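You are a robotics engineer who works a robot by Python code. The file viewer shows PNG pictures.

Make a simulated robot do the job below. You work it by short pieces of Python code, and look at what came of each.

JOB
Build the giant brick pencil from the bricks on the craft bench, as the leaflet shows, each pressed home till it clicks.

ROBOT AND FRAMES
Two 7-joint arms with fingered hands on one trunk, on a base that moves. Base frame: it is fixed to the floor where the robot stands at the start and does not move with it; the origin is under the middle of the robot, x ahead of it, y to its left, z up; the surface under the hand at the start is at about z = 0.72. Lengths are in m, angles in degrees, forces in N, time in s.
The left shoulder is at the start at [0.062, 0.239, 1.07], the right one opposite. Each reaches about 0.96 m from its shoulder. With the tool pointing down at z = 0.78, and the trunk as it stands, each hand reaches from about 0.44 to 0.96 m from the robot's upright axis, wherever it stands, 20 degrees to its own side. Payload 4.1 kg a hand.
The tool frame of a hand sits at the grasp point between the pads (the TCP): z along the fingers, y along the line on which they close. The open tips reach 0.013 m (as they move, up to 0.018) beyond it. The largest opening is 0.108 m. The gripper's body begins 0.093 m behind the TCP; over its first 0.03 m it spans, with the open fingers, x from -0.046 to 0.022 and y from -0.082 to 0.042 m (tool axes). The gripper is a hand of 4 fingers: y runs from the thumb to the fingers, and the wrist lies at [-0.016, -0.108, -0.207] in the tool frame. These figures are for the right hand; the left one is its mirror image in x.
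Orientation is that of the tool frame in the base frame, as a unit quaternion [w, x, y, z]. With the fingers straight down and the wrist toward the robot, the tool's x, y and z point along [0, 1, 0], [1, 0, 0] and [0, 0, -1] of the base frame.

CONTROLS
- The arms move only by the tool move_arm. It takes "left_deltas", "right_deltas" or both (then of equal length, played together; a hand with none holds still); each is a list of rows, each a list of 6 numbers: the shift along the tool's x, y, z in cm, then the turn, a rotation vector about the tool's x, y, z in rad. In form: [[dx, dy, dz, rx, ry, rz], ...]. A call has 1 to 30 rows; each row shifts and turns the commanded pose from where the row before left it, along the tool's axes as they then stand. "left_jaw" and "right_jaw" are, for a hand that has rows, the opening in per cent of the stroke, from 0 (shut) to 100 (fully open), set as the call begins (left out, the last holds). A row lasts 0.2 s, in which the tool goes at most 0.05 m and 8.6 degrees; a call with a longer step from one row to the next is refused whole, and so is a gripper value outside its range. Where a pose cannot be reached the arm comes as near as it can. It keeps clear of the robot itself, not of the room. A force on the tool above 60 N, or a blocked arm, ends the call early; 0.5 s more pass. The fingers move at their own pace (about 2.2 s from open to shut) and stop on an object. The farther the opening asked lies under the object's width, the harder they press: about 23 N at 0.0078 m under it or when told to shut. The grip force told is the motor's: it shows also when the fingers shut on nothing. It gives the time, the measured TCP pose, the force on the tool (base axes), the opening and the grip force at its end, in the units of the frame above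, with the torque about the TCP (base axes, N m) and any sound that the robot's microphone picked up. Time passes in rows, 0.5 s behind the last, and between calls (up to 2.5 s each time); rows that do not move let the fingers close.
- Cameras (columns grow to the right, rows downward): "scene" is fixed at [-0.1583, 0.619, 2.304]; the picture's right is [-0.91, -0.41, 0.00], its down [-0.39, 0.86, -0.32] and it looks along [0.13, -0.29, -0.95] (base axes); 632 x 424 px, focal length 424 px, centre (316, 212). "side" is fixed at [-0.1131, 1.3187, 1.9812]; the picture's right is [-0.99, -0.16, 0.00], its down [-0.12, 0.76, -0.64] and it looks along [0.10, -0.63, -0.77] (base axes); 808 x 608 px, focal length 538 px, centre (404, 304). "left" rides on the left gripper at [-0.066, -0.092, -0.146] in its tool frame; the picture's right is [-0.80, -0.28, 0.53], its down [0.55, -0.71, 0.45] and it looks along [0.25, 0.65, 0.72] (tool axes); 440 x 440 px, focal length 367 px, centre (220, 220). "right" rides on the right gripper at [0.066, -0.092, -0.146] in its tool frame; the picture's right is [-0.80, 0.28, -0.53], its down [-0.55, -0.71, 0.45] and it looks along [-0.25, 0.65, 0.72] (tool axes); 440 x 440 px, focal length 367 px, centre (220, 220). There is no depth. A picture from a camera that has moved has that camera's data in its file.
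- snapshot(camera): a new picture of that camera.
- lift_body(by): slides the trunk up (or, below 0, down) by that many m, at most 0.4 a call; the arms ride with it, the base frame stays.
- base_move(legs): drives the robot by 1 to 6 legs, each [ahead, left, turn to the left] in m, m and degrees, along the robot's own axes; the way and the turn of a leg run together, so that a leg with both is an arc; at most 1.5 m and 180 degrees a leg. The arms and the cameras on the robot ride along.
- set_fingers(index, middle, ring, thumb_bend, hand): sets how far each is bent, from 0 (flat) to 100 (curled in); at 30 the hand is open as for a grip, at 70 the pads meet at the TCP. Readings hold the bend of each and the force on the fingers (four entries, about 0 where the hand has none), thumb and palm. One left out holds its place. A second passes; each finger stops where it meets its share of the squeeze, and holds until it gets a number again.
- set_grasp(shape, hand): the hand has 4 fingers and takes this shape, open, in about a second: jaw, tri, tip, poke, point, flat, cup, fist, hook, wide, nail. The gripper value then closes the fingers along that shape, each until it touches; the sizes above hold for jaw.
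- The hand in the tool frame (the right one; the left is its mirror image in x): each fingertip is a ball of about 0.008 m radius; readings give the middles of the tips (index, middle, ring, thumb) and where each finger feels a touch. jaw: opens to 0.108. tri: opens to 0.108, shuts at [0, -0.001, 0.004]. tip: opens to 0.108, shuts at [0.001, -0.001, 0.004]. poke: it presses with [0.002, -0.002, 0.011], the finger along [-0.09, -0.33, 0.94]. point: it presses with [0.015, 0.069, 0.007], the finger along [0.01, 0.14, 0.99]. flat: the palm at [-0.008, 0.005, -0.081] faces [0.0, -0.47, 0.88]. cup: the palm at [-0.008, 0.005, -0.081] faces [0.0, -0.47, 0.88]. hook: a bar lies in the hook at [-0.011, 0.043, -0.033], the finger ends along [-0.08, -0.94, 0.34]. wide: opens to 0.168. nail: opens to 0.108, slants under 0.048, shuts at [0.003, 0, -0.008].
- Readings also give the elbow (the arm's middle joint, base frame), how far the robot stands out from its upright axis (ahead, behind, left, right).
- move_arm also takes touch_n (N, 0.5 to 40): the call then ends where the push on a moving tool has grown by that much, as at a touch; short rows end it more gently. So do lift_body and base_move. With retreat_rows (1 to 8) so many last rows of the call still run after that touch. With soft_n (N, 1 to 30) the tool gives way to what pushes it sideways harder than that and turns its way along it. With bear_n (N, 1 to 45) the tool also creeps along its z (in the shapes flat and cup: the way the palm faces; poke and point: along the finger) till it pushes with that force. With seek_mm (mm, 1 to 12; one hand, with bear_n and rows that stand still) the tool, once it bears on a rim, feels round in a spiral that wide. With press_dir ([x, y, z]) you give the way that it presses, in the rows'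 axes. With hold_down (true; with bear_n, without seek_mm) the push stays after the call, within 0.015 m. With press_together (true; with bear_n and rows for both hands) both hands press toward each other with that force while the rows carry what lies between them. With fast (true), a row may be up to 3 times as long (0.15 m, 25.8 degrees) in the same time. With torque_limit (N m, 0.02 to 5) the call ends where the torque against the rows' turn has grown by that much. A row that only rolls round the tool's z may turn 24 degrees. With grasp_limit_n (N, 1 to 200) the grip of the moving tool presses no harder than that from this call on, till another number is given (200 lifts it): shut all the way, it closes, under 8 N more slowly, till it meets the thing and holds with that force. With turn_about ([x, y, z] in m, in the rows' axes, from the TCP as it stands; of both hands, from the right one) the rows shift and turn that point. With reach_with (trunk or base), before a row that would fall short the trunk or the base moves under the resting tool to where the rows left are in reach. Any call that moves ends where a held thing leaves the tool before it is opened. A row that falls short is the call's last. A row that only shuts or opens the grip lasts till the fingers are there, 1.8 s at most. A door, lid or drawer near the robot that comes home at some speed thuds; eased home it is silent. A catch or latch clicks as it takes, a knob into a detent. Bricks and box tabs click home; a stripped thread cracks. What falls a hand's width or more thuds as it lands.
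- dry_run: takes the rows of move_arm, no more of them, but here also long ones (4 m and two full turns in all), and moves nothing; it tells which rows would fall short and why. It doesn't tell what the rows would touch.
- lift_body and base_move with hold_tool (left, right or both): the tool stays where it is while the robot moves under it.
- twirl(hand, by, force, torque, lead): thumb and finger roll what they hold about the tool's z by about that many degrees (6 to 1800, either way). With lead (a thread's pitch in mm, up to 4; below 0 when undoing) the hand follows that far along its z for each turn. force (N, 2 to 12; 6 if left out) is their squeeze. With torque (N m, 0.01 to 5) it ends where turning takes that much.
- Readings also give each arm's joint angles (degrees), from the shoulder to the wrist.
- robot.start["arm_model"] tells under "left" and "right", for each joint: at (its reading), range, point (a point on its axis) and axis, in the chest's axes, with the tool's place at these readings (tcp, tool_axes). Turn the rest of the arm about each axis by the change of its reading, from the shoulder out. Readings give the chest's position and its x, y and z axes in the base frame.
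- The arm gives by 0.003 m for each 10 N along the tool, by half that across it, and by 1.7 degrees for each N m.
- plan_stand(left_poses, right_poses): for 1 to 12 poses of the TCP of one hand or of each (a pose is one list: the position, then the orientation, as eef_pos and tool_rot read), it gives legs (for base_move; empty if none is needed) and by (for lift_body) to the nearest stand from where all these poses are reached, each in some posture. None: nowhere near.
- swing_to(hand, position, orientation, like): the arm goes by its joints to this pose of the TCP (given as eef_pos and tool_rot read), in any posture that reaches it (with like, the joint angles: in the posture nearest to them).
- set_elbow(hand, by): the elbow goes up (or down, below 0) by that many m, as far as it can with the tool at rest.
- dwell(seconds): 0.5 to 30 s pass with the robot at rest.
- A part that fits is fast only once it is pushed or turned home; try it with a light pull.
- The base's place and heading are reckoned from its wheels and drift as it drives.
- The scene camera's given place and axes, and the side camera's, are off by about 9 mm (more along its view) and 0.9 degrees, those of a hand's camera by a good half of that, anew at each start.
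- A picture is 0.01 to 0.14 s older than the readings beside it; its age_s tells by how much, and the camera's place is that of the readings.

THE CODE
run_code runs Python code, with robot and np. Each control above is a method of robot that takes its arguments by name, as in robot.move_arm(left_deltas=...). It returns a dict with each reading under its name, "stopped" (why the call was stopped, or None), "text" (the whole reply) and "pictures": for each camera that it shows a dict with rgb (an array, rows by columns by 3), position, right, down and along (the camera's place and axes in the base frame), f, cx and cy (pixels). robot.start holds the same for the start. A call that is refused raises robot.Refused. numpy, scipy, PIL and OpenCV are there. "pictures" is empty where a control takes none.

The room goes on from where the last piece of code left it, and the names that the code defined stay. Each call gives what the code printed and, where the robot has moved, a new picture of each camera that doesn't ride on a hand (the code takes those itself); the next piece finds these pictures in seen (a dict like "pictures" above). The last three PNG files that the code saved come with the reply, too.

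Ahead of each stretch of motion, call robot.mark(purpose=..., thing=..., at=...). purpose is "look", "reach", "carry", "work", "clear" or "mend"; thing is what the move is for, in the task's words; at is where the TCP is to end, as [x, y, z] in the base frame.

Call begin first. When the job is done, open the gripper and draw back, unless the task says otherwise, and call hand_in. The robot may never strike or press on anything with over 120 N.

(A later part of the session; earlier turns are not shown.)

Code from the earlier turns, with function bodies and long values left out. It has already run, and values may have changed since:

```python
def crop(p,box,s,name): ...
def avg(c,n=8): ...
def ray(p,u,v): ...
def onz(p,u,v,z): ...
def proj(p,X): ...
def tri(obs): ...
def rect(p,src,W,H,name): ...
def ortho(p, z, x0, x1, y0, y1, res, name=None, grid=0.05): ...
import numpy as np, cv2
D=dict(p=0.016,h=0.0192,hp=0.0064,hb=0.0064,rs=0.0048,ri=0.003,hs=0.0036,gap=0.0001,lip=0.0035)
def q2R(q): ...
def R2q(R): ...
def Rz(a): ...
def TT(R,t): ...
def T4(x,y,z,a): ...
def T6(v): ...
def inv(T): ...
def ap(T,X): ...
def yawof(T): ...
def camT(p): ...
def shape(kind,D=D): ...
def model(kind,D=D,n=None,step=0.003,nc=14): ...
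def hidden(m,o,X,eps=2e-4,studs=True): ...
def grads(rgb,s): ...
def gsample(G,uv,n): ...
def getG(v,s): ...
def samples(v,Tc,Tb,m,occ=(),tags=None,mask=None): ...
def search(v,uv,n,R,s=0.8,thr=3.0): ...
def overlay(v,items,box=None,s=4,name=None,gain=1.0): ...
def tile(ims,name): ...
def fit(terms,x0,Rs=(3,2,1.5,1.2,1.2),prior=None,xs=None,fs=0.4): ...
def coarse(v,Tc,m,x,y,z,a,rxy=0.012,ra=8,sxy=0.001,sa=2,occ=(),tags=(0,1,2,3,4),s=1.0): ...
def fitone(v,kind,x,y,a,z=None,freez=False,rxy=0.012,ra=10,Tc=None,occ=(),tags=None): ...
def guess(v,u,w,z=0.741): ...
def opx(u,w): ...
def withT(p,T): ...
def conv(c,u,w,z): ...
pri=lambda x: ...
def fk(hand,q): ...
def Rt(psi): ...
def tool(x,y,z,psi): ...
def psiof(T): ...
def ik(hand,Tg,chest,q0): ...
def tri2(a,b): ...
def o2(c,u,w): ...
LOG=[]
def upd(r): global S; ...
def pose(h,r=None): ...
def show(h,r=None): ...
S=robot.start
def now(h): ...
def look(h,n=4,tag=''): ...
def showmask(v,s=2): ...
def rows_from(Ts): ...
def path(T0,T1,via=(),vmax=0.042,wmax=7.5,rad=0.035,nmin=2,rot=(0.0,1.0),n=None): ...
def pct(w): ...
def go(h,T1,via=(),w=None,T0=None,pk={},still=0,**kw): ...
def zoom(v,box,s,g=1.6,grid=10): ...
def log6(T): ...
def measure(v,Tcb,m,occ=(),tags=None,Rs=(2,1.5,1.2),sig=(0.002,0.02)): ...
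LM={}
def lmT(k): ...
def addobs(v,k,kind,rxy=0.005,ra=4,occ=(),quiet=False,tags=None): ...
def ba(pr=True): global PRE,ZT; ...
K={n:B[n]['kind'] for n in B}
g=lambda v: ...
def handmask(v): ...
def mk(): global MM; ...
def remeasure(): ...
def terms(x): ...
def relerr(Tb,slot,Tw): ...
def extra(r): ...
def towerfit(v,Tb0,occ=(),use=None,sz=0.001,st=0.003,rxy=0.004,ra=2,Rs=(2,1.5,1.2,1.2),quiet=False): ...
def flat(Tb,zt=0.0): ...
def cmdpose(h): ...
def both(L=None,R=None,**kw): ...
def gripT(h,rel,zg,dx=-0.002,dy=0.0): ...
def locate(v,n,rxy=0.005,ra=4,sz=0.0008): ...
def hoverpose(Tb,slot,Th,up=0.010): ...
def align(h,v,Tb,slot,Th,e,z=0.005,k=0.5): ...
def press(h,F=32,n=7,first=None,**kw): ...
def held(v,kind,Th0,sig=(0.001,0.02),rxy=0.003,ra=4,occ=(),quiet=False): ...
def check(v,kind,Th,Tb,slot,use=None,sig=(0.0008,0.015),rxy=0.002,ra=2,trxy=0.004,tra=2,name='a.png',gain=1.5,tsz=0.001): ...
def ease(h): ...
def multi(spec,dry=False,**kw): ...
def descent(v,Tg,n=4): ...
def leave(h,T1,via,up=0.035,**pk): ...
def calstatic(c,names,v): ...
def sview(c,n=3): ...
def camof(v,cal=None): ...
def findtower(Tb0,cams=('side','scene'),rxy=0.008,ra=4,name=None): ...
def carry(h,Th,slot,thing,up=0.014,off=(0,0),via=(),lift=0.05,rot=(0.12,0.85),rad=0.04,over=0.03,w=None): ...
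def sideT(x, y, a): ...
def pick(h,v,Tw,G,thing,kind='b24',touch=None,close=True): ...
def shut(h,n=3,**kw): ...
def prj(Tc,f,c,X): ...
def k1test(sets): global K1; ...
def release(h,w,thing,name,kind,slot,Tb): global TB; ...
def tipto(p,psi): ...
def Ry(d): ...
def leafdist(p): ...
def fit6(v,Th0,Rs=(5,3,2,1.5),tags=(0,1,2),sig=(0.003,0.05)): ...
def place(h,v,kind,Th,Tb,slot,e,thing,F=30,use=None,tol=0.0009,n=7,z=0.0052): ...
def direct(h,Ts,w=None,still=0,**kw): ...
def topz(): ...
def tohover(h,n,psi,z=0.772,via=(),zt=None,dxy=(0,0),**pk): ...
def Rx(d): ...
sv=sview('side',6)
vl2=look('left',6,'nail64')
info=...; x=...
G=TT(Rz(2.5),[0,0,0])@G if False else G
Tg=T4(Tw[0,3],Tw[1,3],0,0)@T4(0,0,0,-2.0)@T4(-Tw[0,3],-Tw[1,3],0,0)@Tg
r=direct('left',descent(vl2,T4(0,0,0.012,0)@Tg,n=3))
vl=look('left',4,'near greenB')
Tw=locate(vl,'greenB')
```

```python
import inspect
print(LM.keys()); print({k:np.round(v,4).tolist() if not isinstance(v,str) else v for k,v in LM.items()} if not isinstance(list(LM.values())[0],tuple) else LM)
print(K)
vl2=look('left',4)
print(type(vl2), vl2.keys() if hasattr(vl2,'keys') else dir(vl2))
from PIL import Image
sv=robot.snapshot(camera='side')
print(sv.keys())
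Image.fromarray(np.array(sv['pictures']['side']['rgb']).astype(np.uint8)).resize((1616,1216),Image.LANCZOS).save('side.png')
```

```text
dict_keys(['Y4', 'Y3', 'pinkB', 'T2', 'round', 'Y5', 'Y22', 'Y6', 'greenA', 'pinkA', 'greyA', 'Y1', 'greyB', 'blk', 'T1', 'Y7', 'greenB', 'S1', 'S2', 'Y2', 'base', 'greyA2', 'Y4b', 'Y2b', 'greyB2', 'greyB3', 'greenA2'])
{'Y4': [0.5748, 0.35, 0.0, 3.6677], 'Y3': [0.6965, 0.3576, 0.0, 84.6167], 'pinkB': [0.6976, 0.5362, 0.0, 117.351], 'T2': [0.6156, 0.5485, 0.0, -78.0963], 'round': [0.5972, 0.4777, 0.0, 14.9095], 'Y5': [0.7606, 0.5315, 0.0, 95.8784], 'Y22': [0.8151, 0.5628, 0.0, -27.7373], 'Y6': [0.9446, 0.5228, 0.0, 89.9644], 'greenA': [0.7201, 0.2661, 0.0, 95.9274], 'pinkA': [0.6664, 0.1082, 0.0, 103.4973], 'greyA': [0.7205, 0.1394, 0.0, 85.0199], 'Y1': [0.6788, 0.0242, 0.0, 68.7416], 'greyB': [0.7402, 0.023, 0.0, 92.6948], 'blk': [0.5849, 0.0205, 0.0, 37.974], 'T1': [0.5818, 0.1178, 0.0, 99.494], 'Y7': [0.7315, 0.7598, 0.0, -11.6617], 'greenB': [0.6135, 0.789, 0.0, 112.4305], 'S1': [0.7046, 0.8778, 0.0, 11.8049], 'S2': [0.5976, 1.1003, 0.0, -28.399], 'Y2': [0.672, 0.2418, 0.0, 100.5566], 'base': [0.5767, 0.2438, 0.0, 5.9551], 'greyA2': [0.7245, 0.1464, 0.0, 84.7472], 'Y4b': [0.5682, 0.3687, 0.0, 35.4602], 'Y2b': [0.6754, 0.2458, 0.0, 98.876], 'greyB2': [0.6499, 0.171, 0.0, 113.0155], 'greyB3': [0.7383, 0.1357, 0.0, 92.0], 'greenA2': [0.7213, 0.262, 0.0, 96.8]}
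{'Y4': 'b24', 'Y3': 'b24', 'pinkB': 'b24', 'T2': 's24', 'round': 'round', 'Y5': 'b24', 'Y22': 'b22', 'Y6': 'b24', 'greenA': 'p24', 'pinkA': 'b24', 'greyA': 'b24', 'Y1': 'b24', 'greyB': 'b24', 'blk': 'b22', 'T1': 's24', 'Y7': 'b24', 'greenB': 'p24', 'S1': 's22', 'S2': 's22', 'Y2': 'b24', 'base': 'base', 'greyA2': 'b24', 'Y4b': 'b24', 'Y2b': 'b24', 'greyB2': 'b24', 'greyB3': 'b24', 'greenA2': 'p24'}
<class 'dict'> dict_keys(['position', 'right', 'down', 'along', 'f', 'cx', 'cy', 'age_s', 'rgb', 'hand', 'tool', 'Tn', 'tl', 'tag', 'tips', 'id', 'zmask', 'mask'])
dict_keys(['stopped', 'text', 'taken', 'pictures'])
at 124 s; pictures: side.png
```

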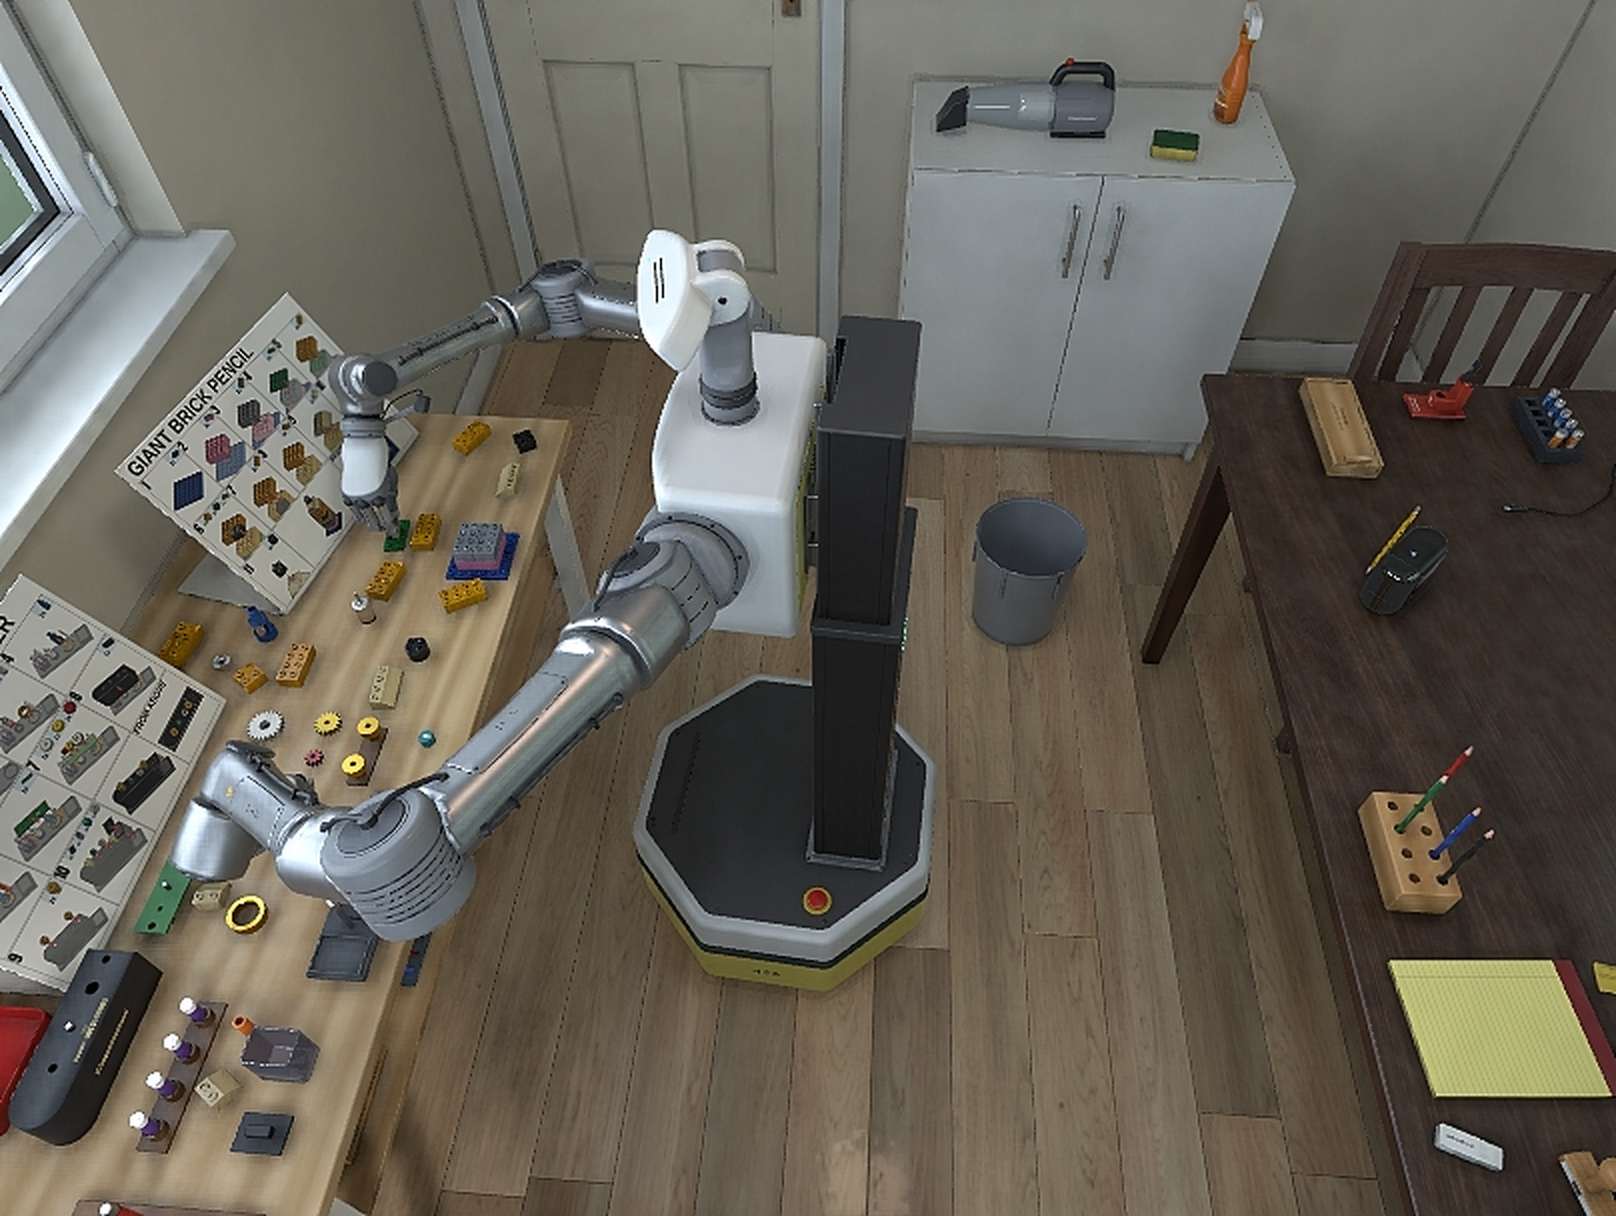

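```python
Tw2=locate(vl2,'greenB')
print(np.round(Tw2,4), yawof(Tw2))
Tn=vl2['Tn']; print(np.round(Tn,4)); print(psiof(Tn) if callable(psiof) else None)
tips=np.array(S['left_fingertips'])
tw=ap(Tn,tips); print(np.round(ap(inv(Tw2),tw)*1000,1))
print(np.round(vl2['tool'],4))
Image.fromarray(np.clip(np.array(vl2['rgb']),0,255).astype(np.uint8)).resize((1100,1100),Image.LANCZOS).save('l.png')
import dis
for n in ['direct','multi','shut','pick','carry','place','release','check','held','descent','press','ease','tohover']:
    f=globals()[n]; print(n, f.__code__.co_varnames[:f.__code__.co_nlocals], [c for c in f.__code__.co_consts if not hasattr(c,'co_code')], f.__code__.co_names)
```

```text
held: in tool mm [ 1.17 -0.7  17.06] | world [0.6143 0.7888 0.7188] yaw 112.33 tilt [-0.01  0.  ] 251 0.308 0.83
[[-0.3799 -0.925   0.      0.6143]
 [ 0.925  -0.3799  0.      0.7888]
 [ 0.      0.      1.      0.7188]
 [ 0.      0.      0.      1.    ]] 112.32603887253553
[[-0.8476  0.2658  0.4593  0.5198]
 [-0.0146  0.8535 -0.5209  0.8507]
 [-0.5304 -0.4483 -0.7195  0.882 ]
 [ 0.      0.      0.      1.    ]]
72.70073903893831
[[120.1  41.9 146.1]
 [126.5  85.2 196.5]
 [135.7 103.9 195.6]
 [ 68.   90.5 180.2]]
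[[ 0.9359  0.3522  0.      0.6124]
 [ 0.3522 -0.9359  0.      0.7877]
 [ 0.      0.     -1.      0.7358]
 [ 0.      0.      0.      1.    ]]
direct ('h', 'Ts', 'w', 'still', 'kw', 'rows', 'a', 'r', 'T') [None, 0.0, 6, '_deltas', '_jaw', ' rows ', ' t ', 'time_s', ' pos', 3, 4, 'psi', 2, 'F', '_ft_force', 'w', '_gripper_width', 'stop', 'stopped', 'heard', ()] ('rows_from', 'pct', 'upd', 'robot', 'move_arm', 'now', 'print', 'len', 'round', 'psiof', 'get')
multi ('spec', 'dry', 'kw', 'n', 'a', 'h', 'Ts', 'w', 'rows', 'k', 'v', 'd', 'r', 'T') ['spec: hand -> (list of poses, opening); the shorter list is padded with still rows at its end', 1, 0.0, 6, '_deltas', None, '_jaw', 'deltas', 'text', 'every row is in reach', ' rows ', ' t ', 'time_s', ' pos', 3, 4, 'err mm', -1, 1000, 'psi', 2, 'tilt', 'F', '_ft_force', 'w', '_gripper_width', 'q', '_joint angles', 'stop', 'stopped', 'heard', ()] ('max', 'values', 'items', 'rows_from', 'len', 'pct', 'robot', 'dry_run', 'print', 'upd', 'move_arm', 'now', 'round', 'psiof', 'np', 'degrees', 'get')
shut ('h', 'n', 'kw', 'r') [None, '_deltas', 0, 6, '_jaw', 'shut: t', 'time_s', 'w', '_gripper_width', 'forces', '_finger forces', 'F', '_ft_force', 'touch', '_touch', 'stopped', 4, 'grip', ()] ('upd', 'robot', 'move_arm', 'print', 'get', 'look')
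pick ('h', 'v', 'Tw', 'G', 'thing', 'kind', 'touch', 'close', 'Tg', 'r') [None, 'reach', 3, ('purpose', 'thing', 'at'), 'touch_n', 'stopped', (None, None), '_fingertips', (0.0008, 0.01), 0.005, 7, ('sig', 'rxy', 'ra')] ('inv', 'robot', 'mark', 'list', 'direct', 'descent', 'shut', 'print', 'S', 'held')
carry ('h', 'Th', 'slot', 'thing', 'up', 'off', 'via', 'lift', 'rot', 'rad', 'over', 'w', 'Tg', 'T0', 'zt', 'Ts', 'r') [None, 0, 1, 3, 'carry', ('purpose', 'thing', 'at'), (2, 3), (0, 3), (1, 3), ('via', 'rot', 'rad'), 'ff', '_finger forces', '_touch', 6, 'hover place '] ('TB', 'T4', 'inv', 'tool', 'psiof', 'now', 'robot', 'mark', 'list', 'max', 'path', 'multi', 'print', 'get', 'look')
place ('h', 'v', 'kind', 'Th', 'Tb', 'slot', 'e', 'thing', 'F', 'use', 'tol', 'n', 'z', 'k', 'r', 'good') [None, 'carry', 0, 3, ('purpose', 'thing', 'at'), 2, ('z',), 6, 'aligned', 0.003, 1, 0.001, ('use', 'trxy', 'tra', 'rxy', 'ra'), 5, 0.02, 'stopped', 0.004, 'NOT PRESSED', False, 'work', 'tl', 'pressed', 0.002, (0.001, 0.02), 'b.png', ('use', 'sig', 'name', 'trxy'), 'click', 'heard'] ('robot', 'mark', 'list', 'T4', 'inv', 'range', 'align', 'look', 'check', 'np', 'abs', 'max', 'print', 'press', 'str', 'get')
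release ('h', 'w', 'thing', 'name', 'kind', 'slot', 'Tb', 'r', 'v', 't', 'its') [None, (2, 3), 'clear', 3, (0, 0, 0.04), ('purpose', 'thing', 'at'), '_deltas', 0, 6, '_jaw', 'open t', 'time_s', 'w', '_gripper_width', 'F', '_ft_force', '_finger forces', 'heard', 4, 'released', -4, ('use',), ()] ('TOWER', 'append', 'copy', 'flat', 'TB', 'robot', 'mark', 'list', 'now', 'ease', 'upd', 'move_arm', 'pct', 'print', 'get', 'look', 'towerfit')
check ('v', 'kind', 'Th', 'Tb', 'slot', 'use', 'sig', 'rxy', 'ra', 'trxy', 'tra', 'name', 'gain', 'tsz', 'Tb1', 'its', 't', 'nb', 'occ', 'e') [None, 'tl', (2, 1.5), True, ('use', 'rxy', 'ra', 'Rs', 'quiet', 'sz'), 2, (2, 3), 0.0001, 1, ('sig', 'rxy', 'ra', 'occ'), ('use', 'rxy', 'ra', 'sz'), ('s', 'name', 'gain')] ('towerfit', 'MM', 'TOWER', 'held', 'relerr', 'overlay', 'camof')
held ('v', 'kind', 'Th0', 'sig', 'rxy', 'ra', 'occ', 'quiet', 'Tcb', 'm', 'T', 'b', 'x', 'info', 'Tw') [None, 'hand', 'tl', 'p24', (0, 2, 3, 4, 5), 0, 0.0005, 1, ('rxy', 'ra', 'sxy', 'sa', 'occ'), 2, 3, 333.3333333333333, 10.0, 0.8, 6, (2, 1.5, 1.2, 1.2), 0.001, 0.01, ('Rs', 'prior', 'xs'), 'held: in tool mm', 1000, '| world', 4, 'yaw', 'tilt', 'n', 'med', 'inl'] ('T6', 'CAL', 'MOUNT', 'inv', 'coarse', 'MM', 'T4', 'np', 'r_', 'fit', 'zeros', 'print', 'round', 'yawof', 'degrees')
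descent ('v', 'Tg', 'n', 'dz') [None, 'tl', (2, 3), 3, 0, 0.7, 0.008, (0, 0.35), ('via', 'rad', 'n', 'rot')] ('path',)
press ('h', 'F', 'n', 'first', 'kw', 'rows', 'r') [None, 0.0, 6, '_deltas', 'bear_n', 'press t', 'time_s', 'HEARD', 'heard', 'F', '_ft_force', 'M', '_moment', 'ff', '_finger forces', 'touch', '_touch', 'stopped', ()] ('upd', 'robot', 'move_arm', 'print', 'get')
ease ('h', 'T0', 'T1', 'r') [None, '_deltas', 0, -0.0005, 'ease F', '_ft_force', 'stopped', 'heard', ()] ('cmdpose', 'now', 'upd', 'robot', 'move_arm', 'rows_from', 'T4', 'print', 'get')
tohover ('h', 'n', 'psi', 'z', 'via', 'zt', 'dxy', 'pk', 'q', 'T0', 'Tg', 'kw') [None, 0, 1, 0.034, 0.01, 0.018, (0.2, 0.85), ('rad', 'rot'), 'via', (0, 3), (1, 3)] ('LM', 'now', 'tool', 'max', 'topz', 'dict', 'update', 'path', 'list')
at 124 s; pictures: l.png
```

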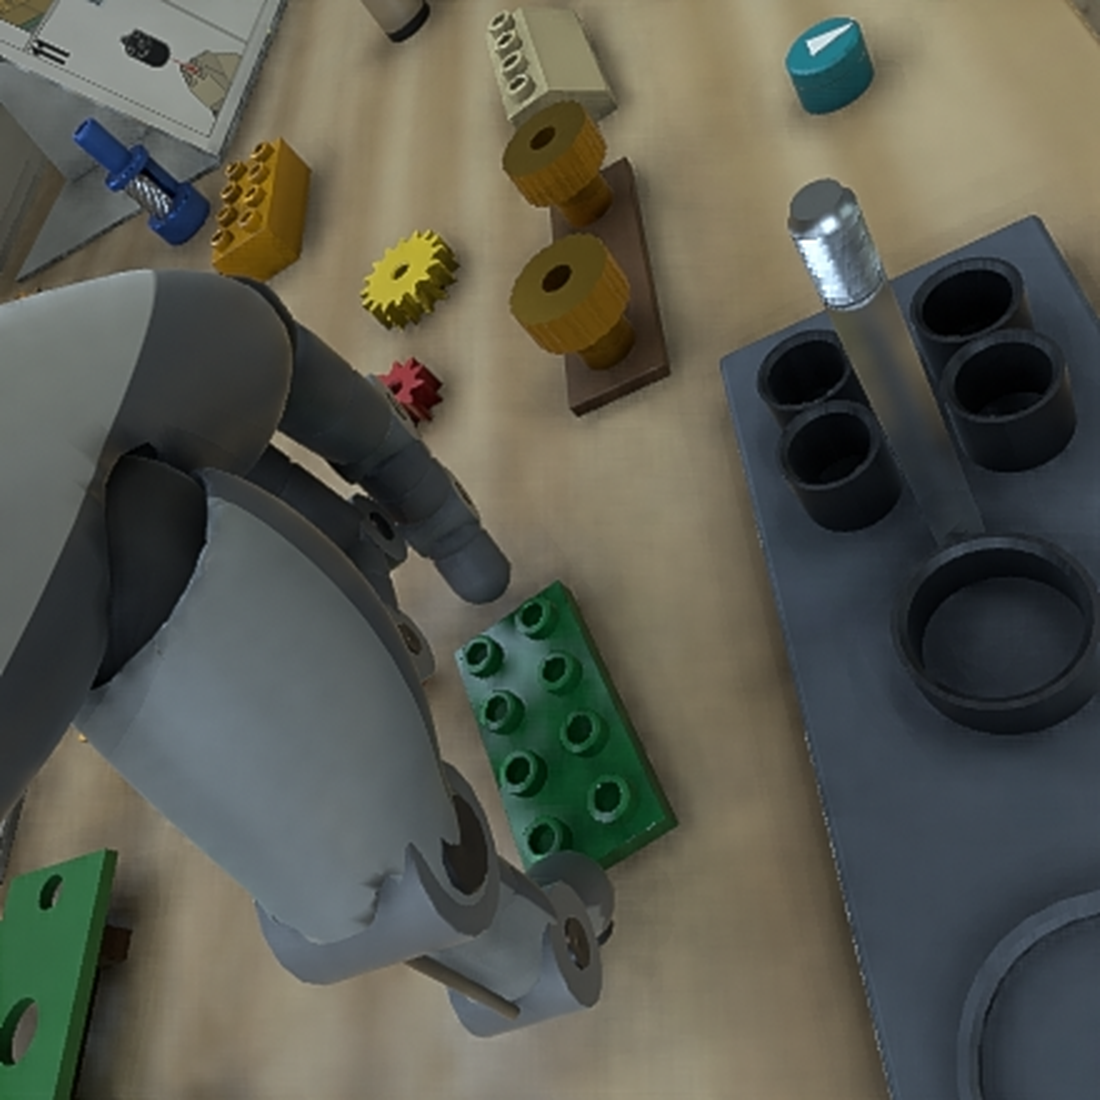

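```python
print(type(LOG),len(LOG))
for r in LOG[-6:]:
    print(r.get('time_s'), r.get('left_shape'), r.get('left_gripper_width'), r.get('left_fingertips'), r.get('left_bend'))
print(LOG[-1]['text'][:1500])
tl=vl2['tl']
print(np.round(ap(inv(Tw2),ap(tl,tips))*1000,1), psiof(tl))
print(pct(0.074))
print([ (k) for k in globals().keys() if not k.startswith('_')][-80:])
```

```text
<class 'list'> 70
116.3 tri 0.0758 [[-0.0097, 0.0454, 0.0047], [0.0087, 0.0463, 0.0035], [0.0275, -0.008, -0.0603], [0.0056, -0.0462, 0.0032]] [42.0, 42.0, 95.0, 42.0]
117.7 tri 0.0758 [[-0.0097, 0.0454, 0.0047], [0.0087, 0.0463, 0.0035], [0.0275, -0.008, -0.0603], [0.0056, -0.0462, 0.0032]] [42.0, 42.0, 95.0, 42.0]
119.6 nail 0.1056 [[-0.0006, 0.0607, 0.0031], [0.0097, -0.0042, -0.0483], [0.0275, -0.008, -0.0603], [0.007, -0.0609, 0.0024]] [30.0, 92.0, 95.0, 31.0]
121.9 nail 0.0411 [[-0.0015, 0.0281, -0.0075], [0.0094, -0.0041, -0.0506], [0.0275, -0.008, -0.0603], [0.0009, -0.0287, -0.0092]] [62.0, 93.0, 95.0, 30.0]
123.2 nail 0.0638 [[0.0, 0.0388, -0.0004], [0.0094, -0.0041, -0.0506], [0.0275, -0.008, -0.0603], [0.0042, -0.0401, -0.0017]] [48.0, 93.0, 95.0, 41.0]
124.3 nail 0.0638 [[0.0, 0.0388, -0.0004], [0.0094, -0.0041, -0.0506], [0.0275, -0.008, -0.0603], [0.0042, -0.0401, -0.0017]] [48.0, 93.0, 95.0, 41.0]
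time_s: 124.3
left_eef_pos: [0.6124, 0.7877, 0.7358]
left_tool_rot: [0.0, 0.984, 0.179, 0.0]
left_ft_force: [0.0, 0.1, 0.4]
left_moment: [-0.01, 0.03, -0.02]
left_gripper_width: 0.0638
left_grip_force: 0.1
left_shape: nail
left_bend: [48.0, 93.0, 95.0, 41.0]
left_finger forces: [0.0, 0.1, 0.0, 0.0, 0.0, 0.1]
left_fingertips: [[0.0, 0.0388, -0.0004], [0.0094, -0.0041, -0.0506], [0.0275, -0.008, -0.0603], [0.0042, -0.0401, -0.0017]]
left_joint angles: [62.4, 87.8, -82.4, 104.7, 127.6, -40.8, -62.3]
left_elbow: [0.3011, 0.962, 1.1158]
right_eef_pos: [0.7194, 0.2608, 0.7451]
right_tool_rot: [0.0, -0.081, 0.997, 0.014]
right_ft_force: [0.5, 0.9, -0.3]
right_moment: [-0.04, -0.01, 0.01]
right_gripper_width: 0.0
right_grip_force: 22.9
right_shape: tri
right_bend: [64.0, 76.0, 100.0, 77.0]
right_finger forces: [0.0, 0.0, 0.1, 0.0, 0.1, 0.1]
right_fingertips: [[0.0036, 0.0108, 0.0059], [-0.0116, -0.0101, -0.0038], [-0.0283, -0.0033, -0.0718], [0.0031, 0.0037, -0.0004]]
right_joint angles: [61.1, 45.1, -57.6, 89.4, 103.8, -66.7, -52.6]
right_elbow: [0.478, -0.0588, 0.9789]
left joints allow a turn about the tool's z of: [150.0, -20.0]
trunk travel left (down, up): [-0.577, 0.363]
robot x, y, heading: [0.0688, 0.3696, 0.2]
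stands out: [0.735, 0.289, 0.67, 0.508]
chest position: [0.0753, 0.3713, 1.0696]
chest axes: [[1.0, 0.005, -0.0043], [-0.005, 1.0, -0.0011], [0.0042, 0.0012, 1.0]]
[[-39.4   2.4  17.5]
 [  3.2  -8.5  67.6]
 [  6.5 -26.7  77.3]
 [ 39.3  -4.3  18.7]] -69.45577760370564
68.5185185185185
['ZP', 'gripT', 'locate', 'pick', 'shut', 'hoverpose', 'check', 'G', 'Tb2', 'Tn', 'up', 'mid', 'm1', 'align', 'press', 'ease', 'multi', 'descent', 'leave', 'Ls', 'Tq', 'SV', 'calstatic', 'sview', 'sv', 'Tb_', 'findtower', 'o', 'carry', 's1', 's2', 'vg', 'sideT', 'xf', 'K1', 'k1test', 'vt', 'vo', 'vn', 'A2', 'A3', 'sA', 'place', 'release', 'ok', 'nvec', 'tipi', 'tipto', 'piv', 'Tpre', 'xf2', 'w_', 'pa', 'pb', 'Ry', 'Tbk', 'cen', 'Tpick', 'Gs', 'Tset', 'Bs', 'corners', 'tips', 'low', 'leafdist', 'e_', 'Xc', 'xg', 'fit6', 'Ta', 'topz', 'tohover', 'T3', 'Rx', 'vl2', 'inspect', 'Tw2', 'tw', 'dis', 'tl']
at 124 s; pictures: none, as the robot has not moved
```

```python
def nailG(tips, zmid):
    # pose of plate (x along pinch line from index to thumb) in tool frame
    a,b=np.array(tips[0]),np.array(tips[3])
    ex=(b-a)/np.linalg.norm(b-a)
    ez=np.array([0,0,-1.0]); ez-=ex*(ez@ex); ez/=np.linalg.norm(ez)
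    ey=np.cross(ez,ex)
    G=np.eye(4); G[:3,0]=ex;G[:3,1]=ey;G[:3,2]=ez; G[:3,3]=(a+b)/2-ez*zmid
    return G
tips64=np.array(S['left_fingertips'])
Gn=nailG(tips64,0.0155)
Tg=Tw2@inv(Gn)
print(np.round(Tg,4),psiof(Tg)); print(np.round(ap(inv(Tw2),ap(Tg,tips64))*1000,1))
robot.mark(purpose='reach',thing='green 2x4 plate',at=[float(Tg[0,3]),float(Tg[1,3]),0.727])
r=direct('left',path(vl2['tl'],Tg,n=2),w=0.071)
print(S['left_fingertips'],S['left_gripper_width'])
vl=look('left',4)
Tw=locate(vl,'greenB')
print(np.round(ap(inv(Tw),ap(vl['tl'],np.array(S['left_fingertips'])))*1000,1))
```

```text
[[ 9.035e-01  4.285e-01  6.200e-03  6.127e-01]
 [ 4.285e-01 -9.034e-01 -1.520e-02  7.873e-01]
 [-9.000e-04  1.640e-02 -9.999e-01  7.333e-01]
 [ 0.000e+00  0.000e+00  0.000e+00  1.000e+00]] -64.62645999098812
[[-39.5   0.   15.5]
 [  4.6  -7.1  65. ]
 [  9.7 -25.   74.6]
 [ 39.5   0.   15.5]]
left rows 2 t 125.2 pos [0.614  0.7891 0.7343] psi -64.82 F [0.3, 0.5, 0.3] w 0.0709 stop None heard None
[[0.0004, 0.0426, 0.0038], [0.0094, -0.0041, -0.0506], [0.0275, -0.008, -0.0603], [0.0042, -0.043, 0.0032]] 0.0709
held: in tool mm [ 2.05 -0.79 14.99] | world [0.6157 0.7904 0.7193] yaw 112.55 tilt [-0.01  0.01] 231 0.267 0.86
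[[-43.2  -0.3  11.9]
 [  4.7  -7.1  65.5]
 [  9.6 -25.   75.2]
 [ 42.5  -0.2  11.1]]
at 125 s; pictures: scene, side
```

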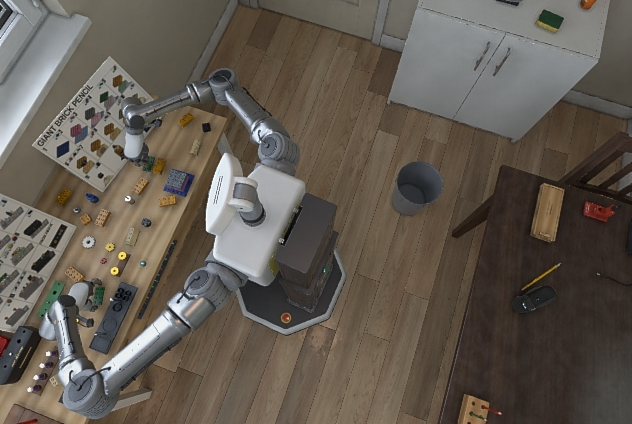

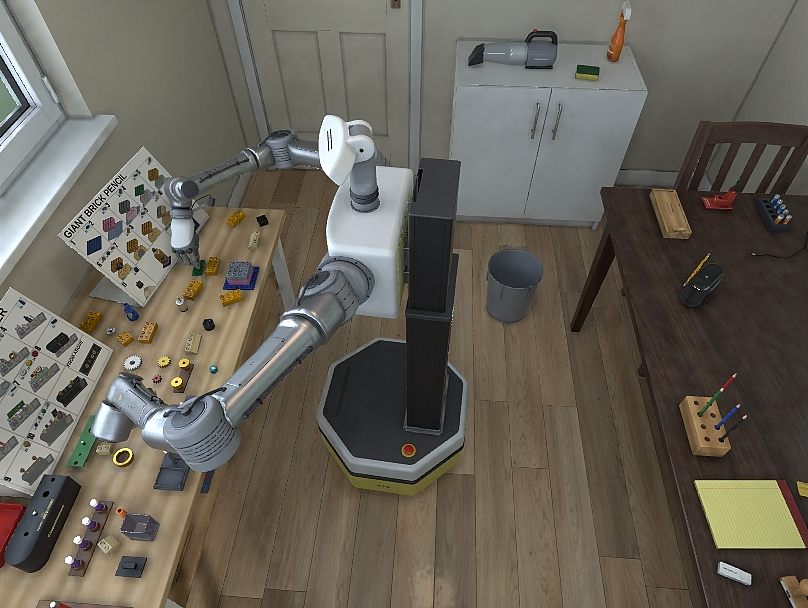

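```python
r=robot.move_arm(left_deltas=[[0,0,0.3,0,0,0],[0,0,0.25,0,0,0]]+[[0]*6]*3,left_jaw=pct(0.0648),bear_n=5); upd(r)
print(r['stopped'],r['left_ft_force'],r['left_gripper_width'],r['left_fingertips'],r['left_finger forces'],r.get('left_touch'))
vl=look('left',4)
Tw=locate(vl,'greenB')
print(np.round(ap(inv(Tw),ap(vl['tl'],np.array(S['left_fingertips'])))*1000,1))
Image.fromarray(np.clip(np.array(vl['rgb']),0,255).astype(np.uint8)[200:420,140:320]).resize((900,1100),Image.LANCZOS).save('l.png')
```

```text
None [-0.9, 1.2, 3.5] 0.0672 [[0.0, 0.0362, 0.0019], [0.0094, -0.003, -0.0596], [0.0266, -0.0072, -0.0669], [0.0033, -0.0388, -0.0003]] [1.5, 0.1, 0.0, 0.1, 3.4, 0.1] [[-0.0002, 0.0306, 0.005], None, None, [0.0026, -0.0333, 0.0058]]
held: in tool mm [ 1.87 -1.22 12.65] | world [0.6147 0.7896 0.7197] yaw 112.34 tilt [-0.02  0.03] 222 0.316 0.84
[[-37.3   0.2  11.2]
 [  3.1  -7.1  72.2]
 [  8.1 -24.   79.6]
 [ 37.8   0.4  12.5]]
at 127 s; pictures: scene, side, l.png
```

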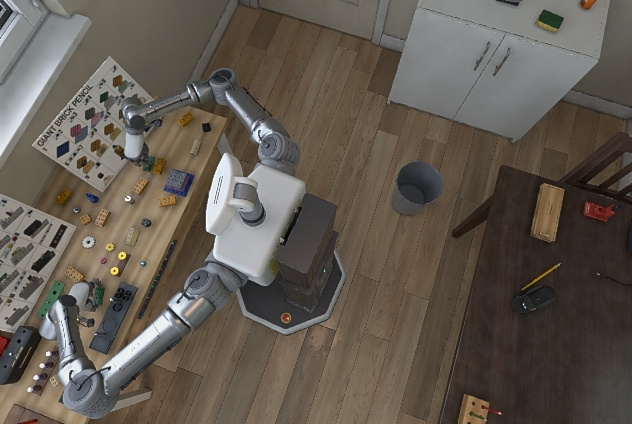

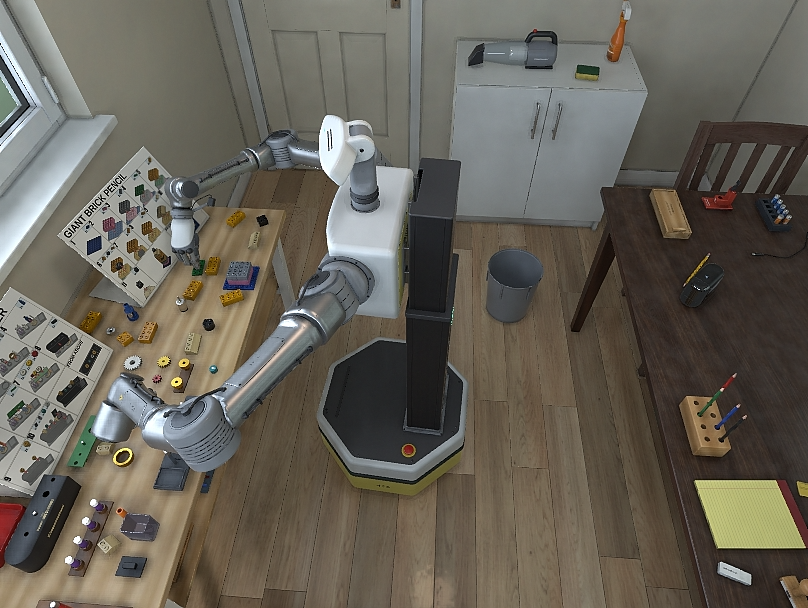

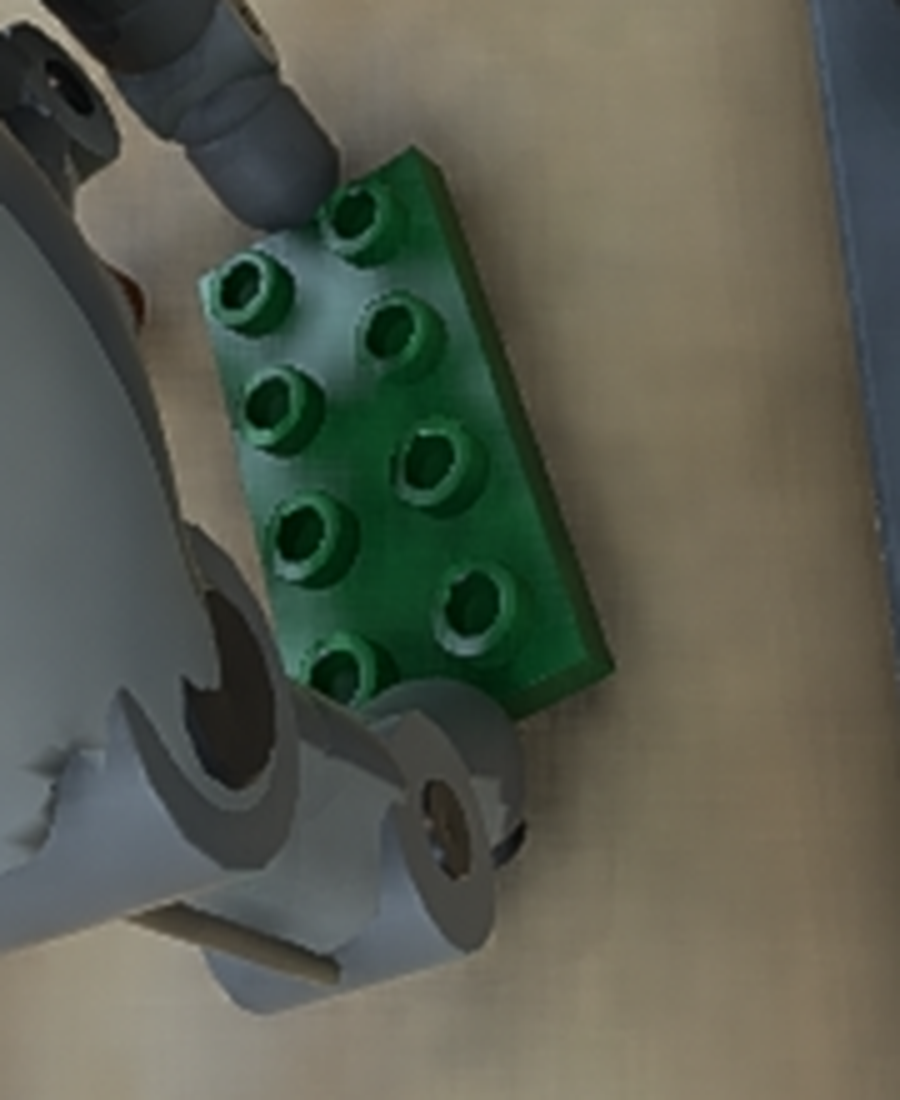

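```python
def rep(h,r):
    print('t',r['time_s'],r['stopped'],'F',r[h+'_ft_force'],'w',r[h+'_gripper_width'],'grip',r[h+'_grip_force'],'\n tips',r[h+'_fingertips'],'\n ff',r[h+'_finger forces'],'touch',r.get(h+'_touch'),'heard',r.get('heard'),'pos',r[h+'_eef_pos'])
def inplate(h,v,Tw):
    Ti=inv(Tw)@v['tl']
    print('tips in plate',np.round(ap(Ti,np.array(S[h+'_fingertips'])[[0,1,3]])*1000,1).tolist())
    t=[p for p in (S.get(h+'_touch') or []) if p is not None]
    if t: print('touch in plate',np.round(ap(Ti,np.array(t))*1000,1).tolist())
inplate('left',vl,Tw)
r=robot.move_arm(left_deltas=[[0]*6]*5,left_jaw=pct(0.0685),bear_n=6); upd(r); rep('left',r)
vl=look('left',4)
Tw=locate(vl,'greenB'); inplate('left',vl,Tw)
```

```text
tips in plate [[-37.3, 0.2, 11.2], [3.1, -7.1, 72.2], [37.8, 0.4, 12.5]]
touch in plate [[-31.8, 0.6, 8.1], [32.2, 0.8, 6.4]]
t 128.2 None F [-0.3, -0.6, 5.4] w 0.0675 grip 0.0 
 tips [[0.0005, 0.037, 0.0022], [0.0094, -0.003, -0.0596], [0.0266, -0.0072, -0.0669], [0.0036, -0.0378, 0.0008]] 
 ff [0.5, 0.0, 0.0, 0.0, 5.3, 0.1] touch [[-0.0009, 0.0312, 0.0065], None, None, [0.0016, -0.0393, 0.0088]] heard None pos [0.6135, 0.7867, 0.7312]
held: in tool mm [ 1.36 -1.44 12.42] | world [0.6138 0.7905 0.7189] yaw 112.33 tilt [0.   0.01] 230 0.29 0.86
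tips in plate [[-38.3, -0.9, 10.7], [2.8, -7.8, 72.0], [36.6, -0.5, 11.2]]
touch in plate [[-32.6, 0.7, 6.3], [37.9, 1.6, 3.2]]
at 128 s; pictures: scene, side
```

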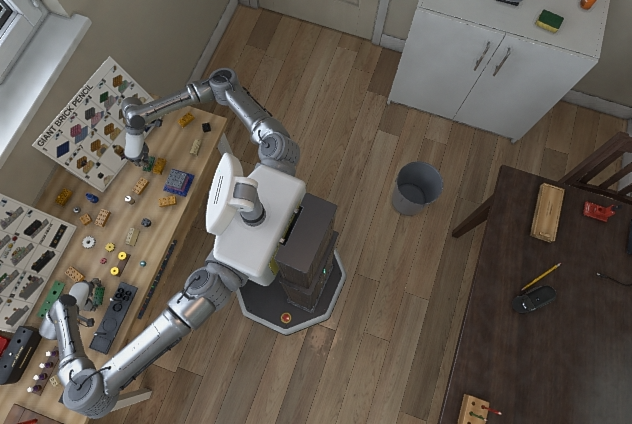

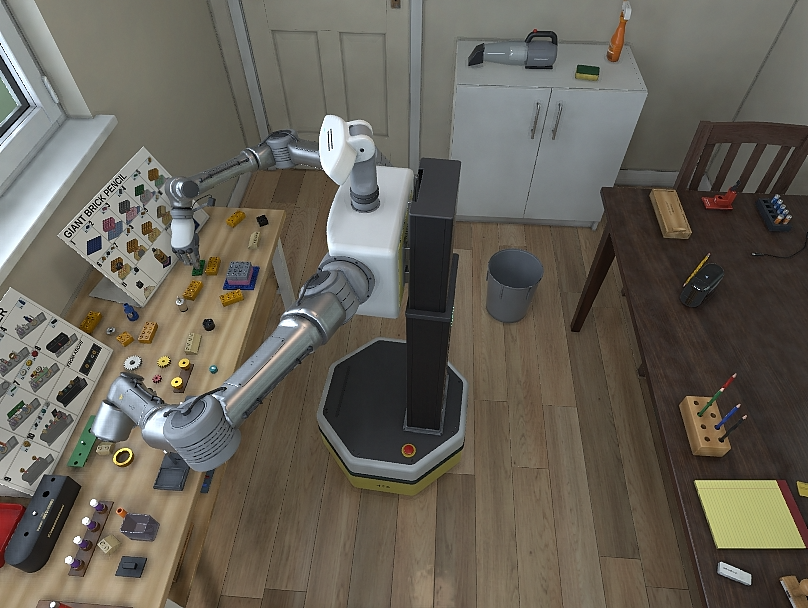

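```python
for r_ in LOG[-3:]:
    print([l for l in r_['text'].split('\n') if not l.startswith('right') and not l.startswith('chest')]); print()
a=np.clip(np.array(vl['rgb']).astype(float)*1.5,0,255).astype(np.uint8)
Image.fromarray(a[200:420,140:320]).resize((900,1100),Image.LANCZOS).save('l.png')
```

```text
['time_s: 125.2', 'left_eef_pos: [0.6124, 0.7882, 0.733]', 'left_tool_rot: [0.009, 0.976, 0.217, 0.003]', 'left_ft_force: [0.3, 0.5, 0.3]', 'left_moment: [0.01, 0.01, -0.03]', 'left_gripper_width: 0.0709', 'left_grip_force: 0.0', 'left_shape: nail', 'left_bend: [43.0, 93.0, 95.0, 44.0]', 'left_finger forces: [0.0, 0.0, 0.0, 0.0, 0.1, 0.1]', 'left_fingertips: [[0.0004, 0.0426, 0.0038], [0.0094, -0.0041, -0.0506], [0.0275, -0.008, -0.0603], [0.0042, -0.043, 0.0032]]', 'left_joint angles: [61.7, 88.8, -83.1, 106.4, 126.6, -36.4, -58.6]', 'left_elbow: [0.295, 0.9627, 1.122]', "left joints allow a turn about the tool's z of: [160.0, -10.0]", 'trunk travel left (down, up): [-0.577, 0.363]', 'robot x, y, heading: [0.0688, 0.3696, 0.2]', 'stands out: [0.735, 0.289, 0.672, 0.508]']

['time_s: 126.7', 'left_eef_pos: [0.6131, 0.7869, 0.7308]', 'left_tool_rot: [0.006, 0.976, 0.217, 0.003]', 'left_ft_force: [-0.9, 1.2, 3.5]', 'left_mean force: [-0.44, 1.42, 5.1]', 'left_moment: [0.06, 0.02, -0.02]', 'left_gripper_width: 0.0672', 'left_grip_force: 4.6', 'left_shape: nail', 'left_bend: [50.0, 98.0, 99.0, 48.0]', 'left_finger forces: [1.5, 0.1, 0.0, 0.1, 3.4, 0.1]', 'left_fingertips: [[0.0, 0.0362, 0.0019], [0.0094, -0.003, -0.0596], [0.0266, -0.0072, -0.0669], [0.0033, -0.0388, -0.0003]]', 'left_touch: [[-0.0002, 0.0306, 0.005], -, -, [0.0026, -0.0333, 0.0058]]', 'left_joint angles: [61.6, 88.6, -83.2, 106.5, 125.9, -36.2, -58.2]', 'left_elbow: [0.2928, 0.9629, 1.1205]', "left joints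 allow a turn about the tool's z of: [160.0, -10.0]", 'trunk travel left (down, up): [-0.577, 0.363]', 'robot x, y, heading: [0.0688, 0.3696, 0.2]', 'stands out: [0.734, 0.289, 0.672, 0.508]']

['time_s: 128.2', 'left_eef_pos: [0.6135, 0.7867, 0.7312]', 'left_tool_rot: [0.005, 0.976, 0.217, 0.003]', 'left_ft_force: [-0.3, -0.6, 5.4]', 'left_mean force: [-0.62, -0.25, 5.36]', 'left_moment: [0.16, 0.12, 0.0]', 'left_gripper_width: 0.0675', 'left_grip_force: 0.0', 'left_shape: nail', 'left_bend: [49.0, 98.0, 99.0, 48.0]', 'left_finger forces: [0.5, 0.0, 0.0, 0.0, 5.3, 0.1]', 'left_fingertips: [[0.0005, 0.037, 0.0022], [0.0094, -0.003, -0.0596], [0.0266, -0.0072, -0.0669], [0.0036, -0.0378, 0.0008]]', 'left_touch: [[-0.0009, 0.0312, 0.0065], -, -, [0.0016, -0.0393, 0.0088]]', 'left_joint angles: [61.7, 88.5, -83.3, 106.4, 125.6, -36.3, -57.8]', 'left_elbow: [0.2937, 0.9642, 1.1197]', "left joints allow a turn about the tool's z of: [160.0, -10.0]", 'trunk travel left (down, up): [-0.577, 0.363]', 'robot x, y, heading: [0.0688, 0.3696, 0.2]', 'stands out: [0.734, 0.289, 0.672, 0.508]']
at 128 s; pictures: l.png
```

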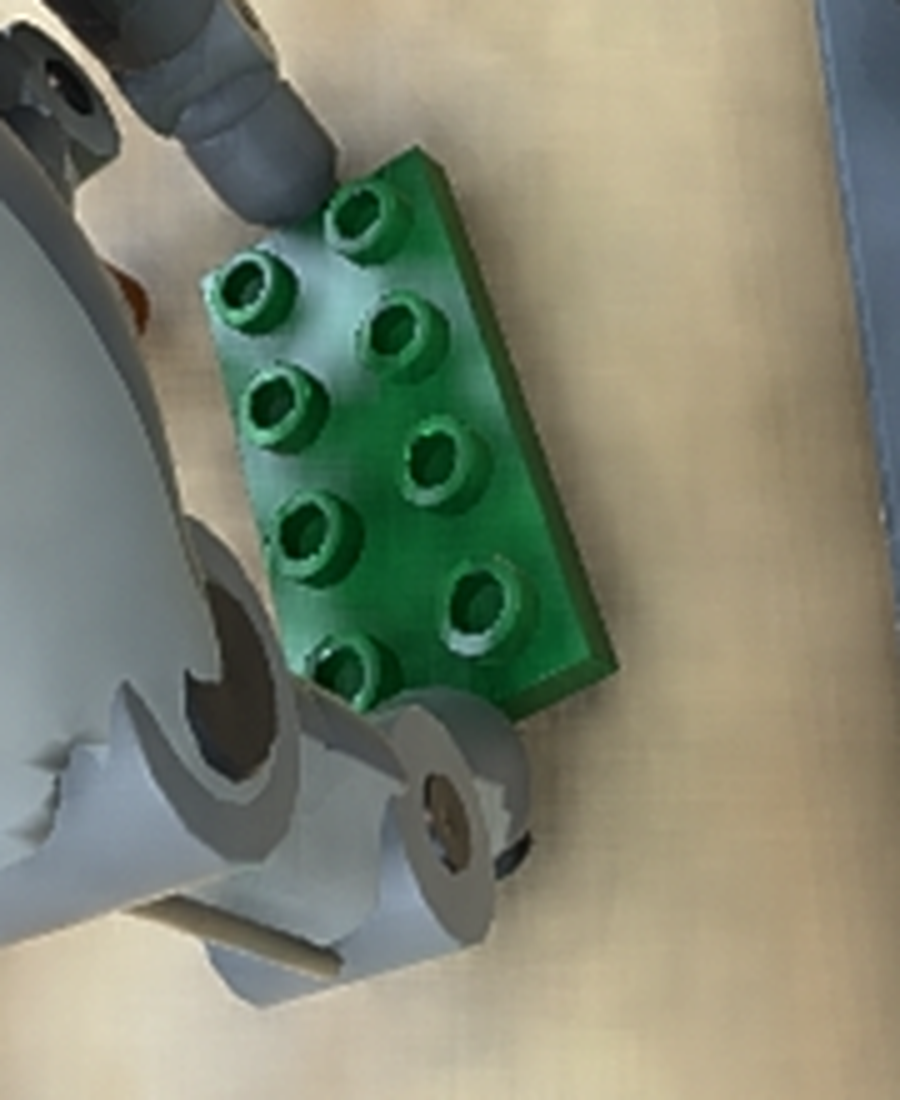

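```python
r=robot.move_arm(left_deltas=[[0,0,0.085,0.0225,0,0]]*2+[[0]*6]*2,bear_n=7); upd(r); rep('left',r)
vl=look('left',4)
Tw=locate(vl,'greenB'); inplate('left',vl,Tw)
```

```text
t 129.5 None F [0.0, -0.2, 10.3] w 0.0683 grip 0.1 
 tips [[-0.0002, 0.0358, 0.0039], [0.0094, -0.003, -0.0596], [0.0266, -0.0072, -0.0669], [0.0039, -0.0393, 0.0017]] 
 ff [9.6, 0.0, 0.1, 0.0, 0.8, 0.0] touch [[-0.0031, 0.0363, 0.0105], None, None, [0.0034, -0.033, 0.0067]] heard None pos [0.6135, 0.7873, 0.7317]
held: in tool mm [ 1.55 -1.77 13.53] | world [0.615  0.7895 0.7197] yaw 112.58 tilt [-0.01  0.03] 227 0.283 0.81
tips in plate [[-37.7, 0.1, 9.1], [0.6, -7.6, 73.2], [37.4, -0.6, 12.3]]
touch in plate [[-38.3, 2.9, 2.5], [31.2, -0.4, 7.2]]
at 130 s; pictures: scene, side
```

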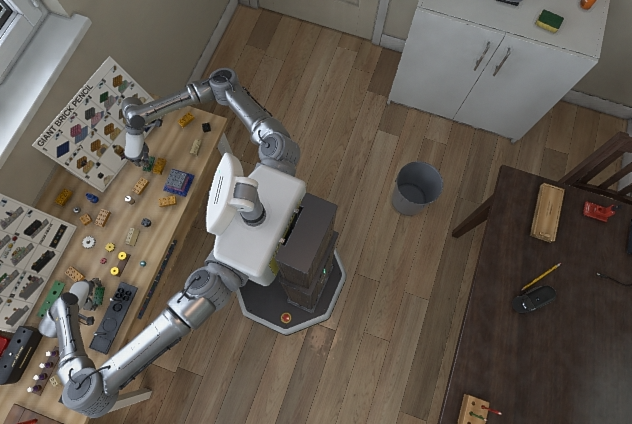

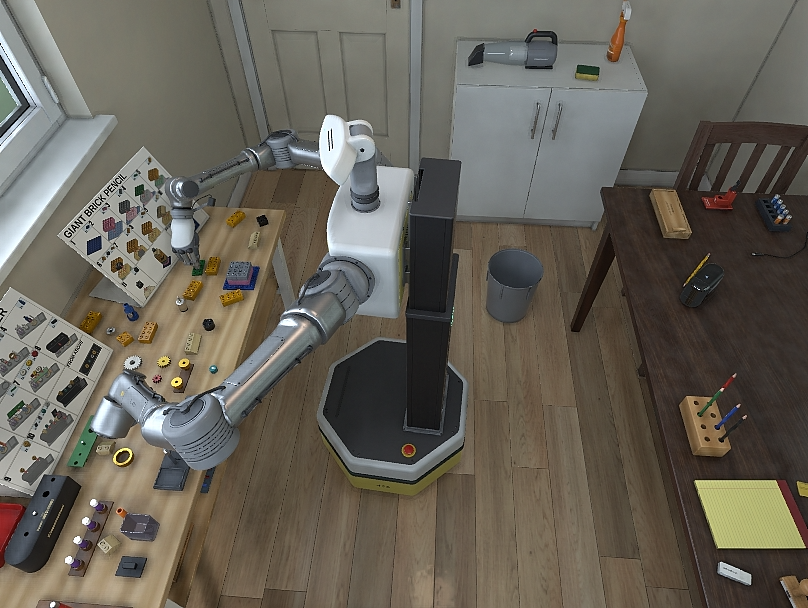

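```python
r=robot.move_arm(left_deltas=[[0,0,0.0,-0.016,0,0]]+[[0]*6]*2,bear_n=6); upd(r); rep('left',r)
r=robot.move_arm(left_deltas=[[0]*6]*4,left_jaw=0,grasp_limit_n=5,bear_n=4); upd(r); rep('left',r)
vl=look('left',4)
Tw=locate(vl,'greenB'); inplate('left',vl,Tw)
```

```text
t 130.6 None F [0.9, 0.5, 4.9] w 0.0682 grip 0.0 
 tips [[0.0006, 0.0366, 0.0019], [0.0094, -0.003, -0.0596], [0.0266, -0.0072, -0.0669], [0.0043, -0.0387, 0.0008]] 
 ff [5.1, 0.1, 0.0, 0.0, 0.8, 0.0] touch [[-0.0024, 0.0378, 0.0094], None, None, [0.0029, -0.0315, 0.0057]] heard None pos [0.6131, 0.7874, 0.732]
t 131.9 None F [0.1, 0.5, 3.5] w 0.0682 grip 5.3 
 tips [[0.0006, 0.0366, 0.0019], [0.009, -0.0031, -0.0612], [0.0263, -0.0044, -0.0691], [0.0036, -0.0364, 0.0008]] 
 ff [3.4, 0.0, 0.0, 0.1, 2.3, 0.0] touch [[-0.0019, 0.0369, 0.0087], None, None, [0.0032, -0.0324, 0.0067]] heard None pos [0.6131, 0.787, 0.7322]
held: in tool mm [ 1.91 -0.58 13.81] | world [0.6157 0.7902 0.7199] yaw 112.72 tilt [-0.03  0.03] 211 0.285 0.83
tips in plate [[-37.3, -0.2, 11.5], [2.0, -6.7, 75.1], [35.7, -0.1, 13.4]]
touch in plate [[-37.7, 2.2, 4.7], [31.8, 0.1, 7.4]]
at 132 s; pictures: scene, side
```

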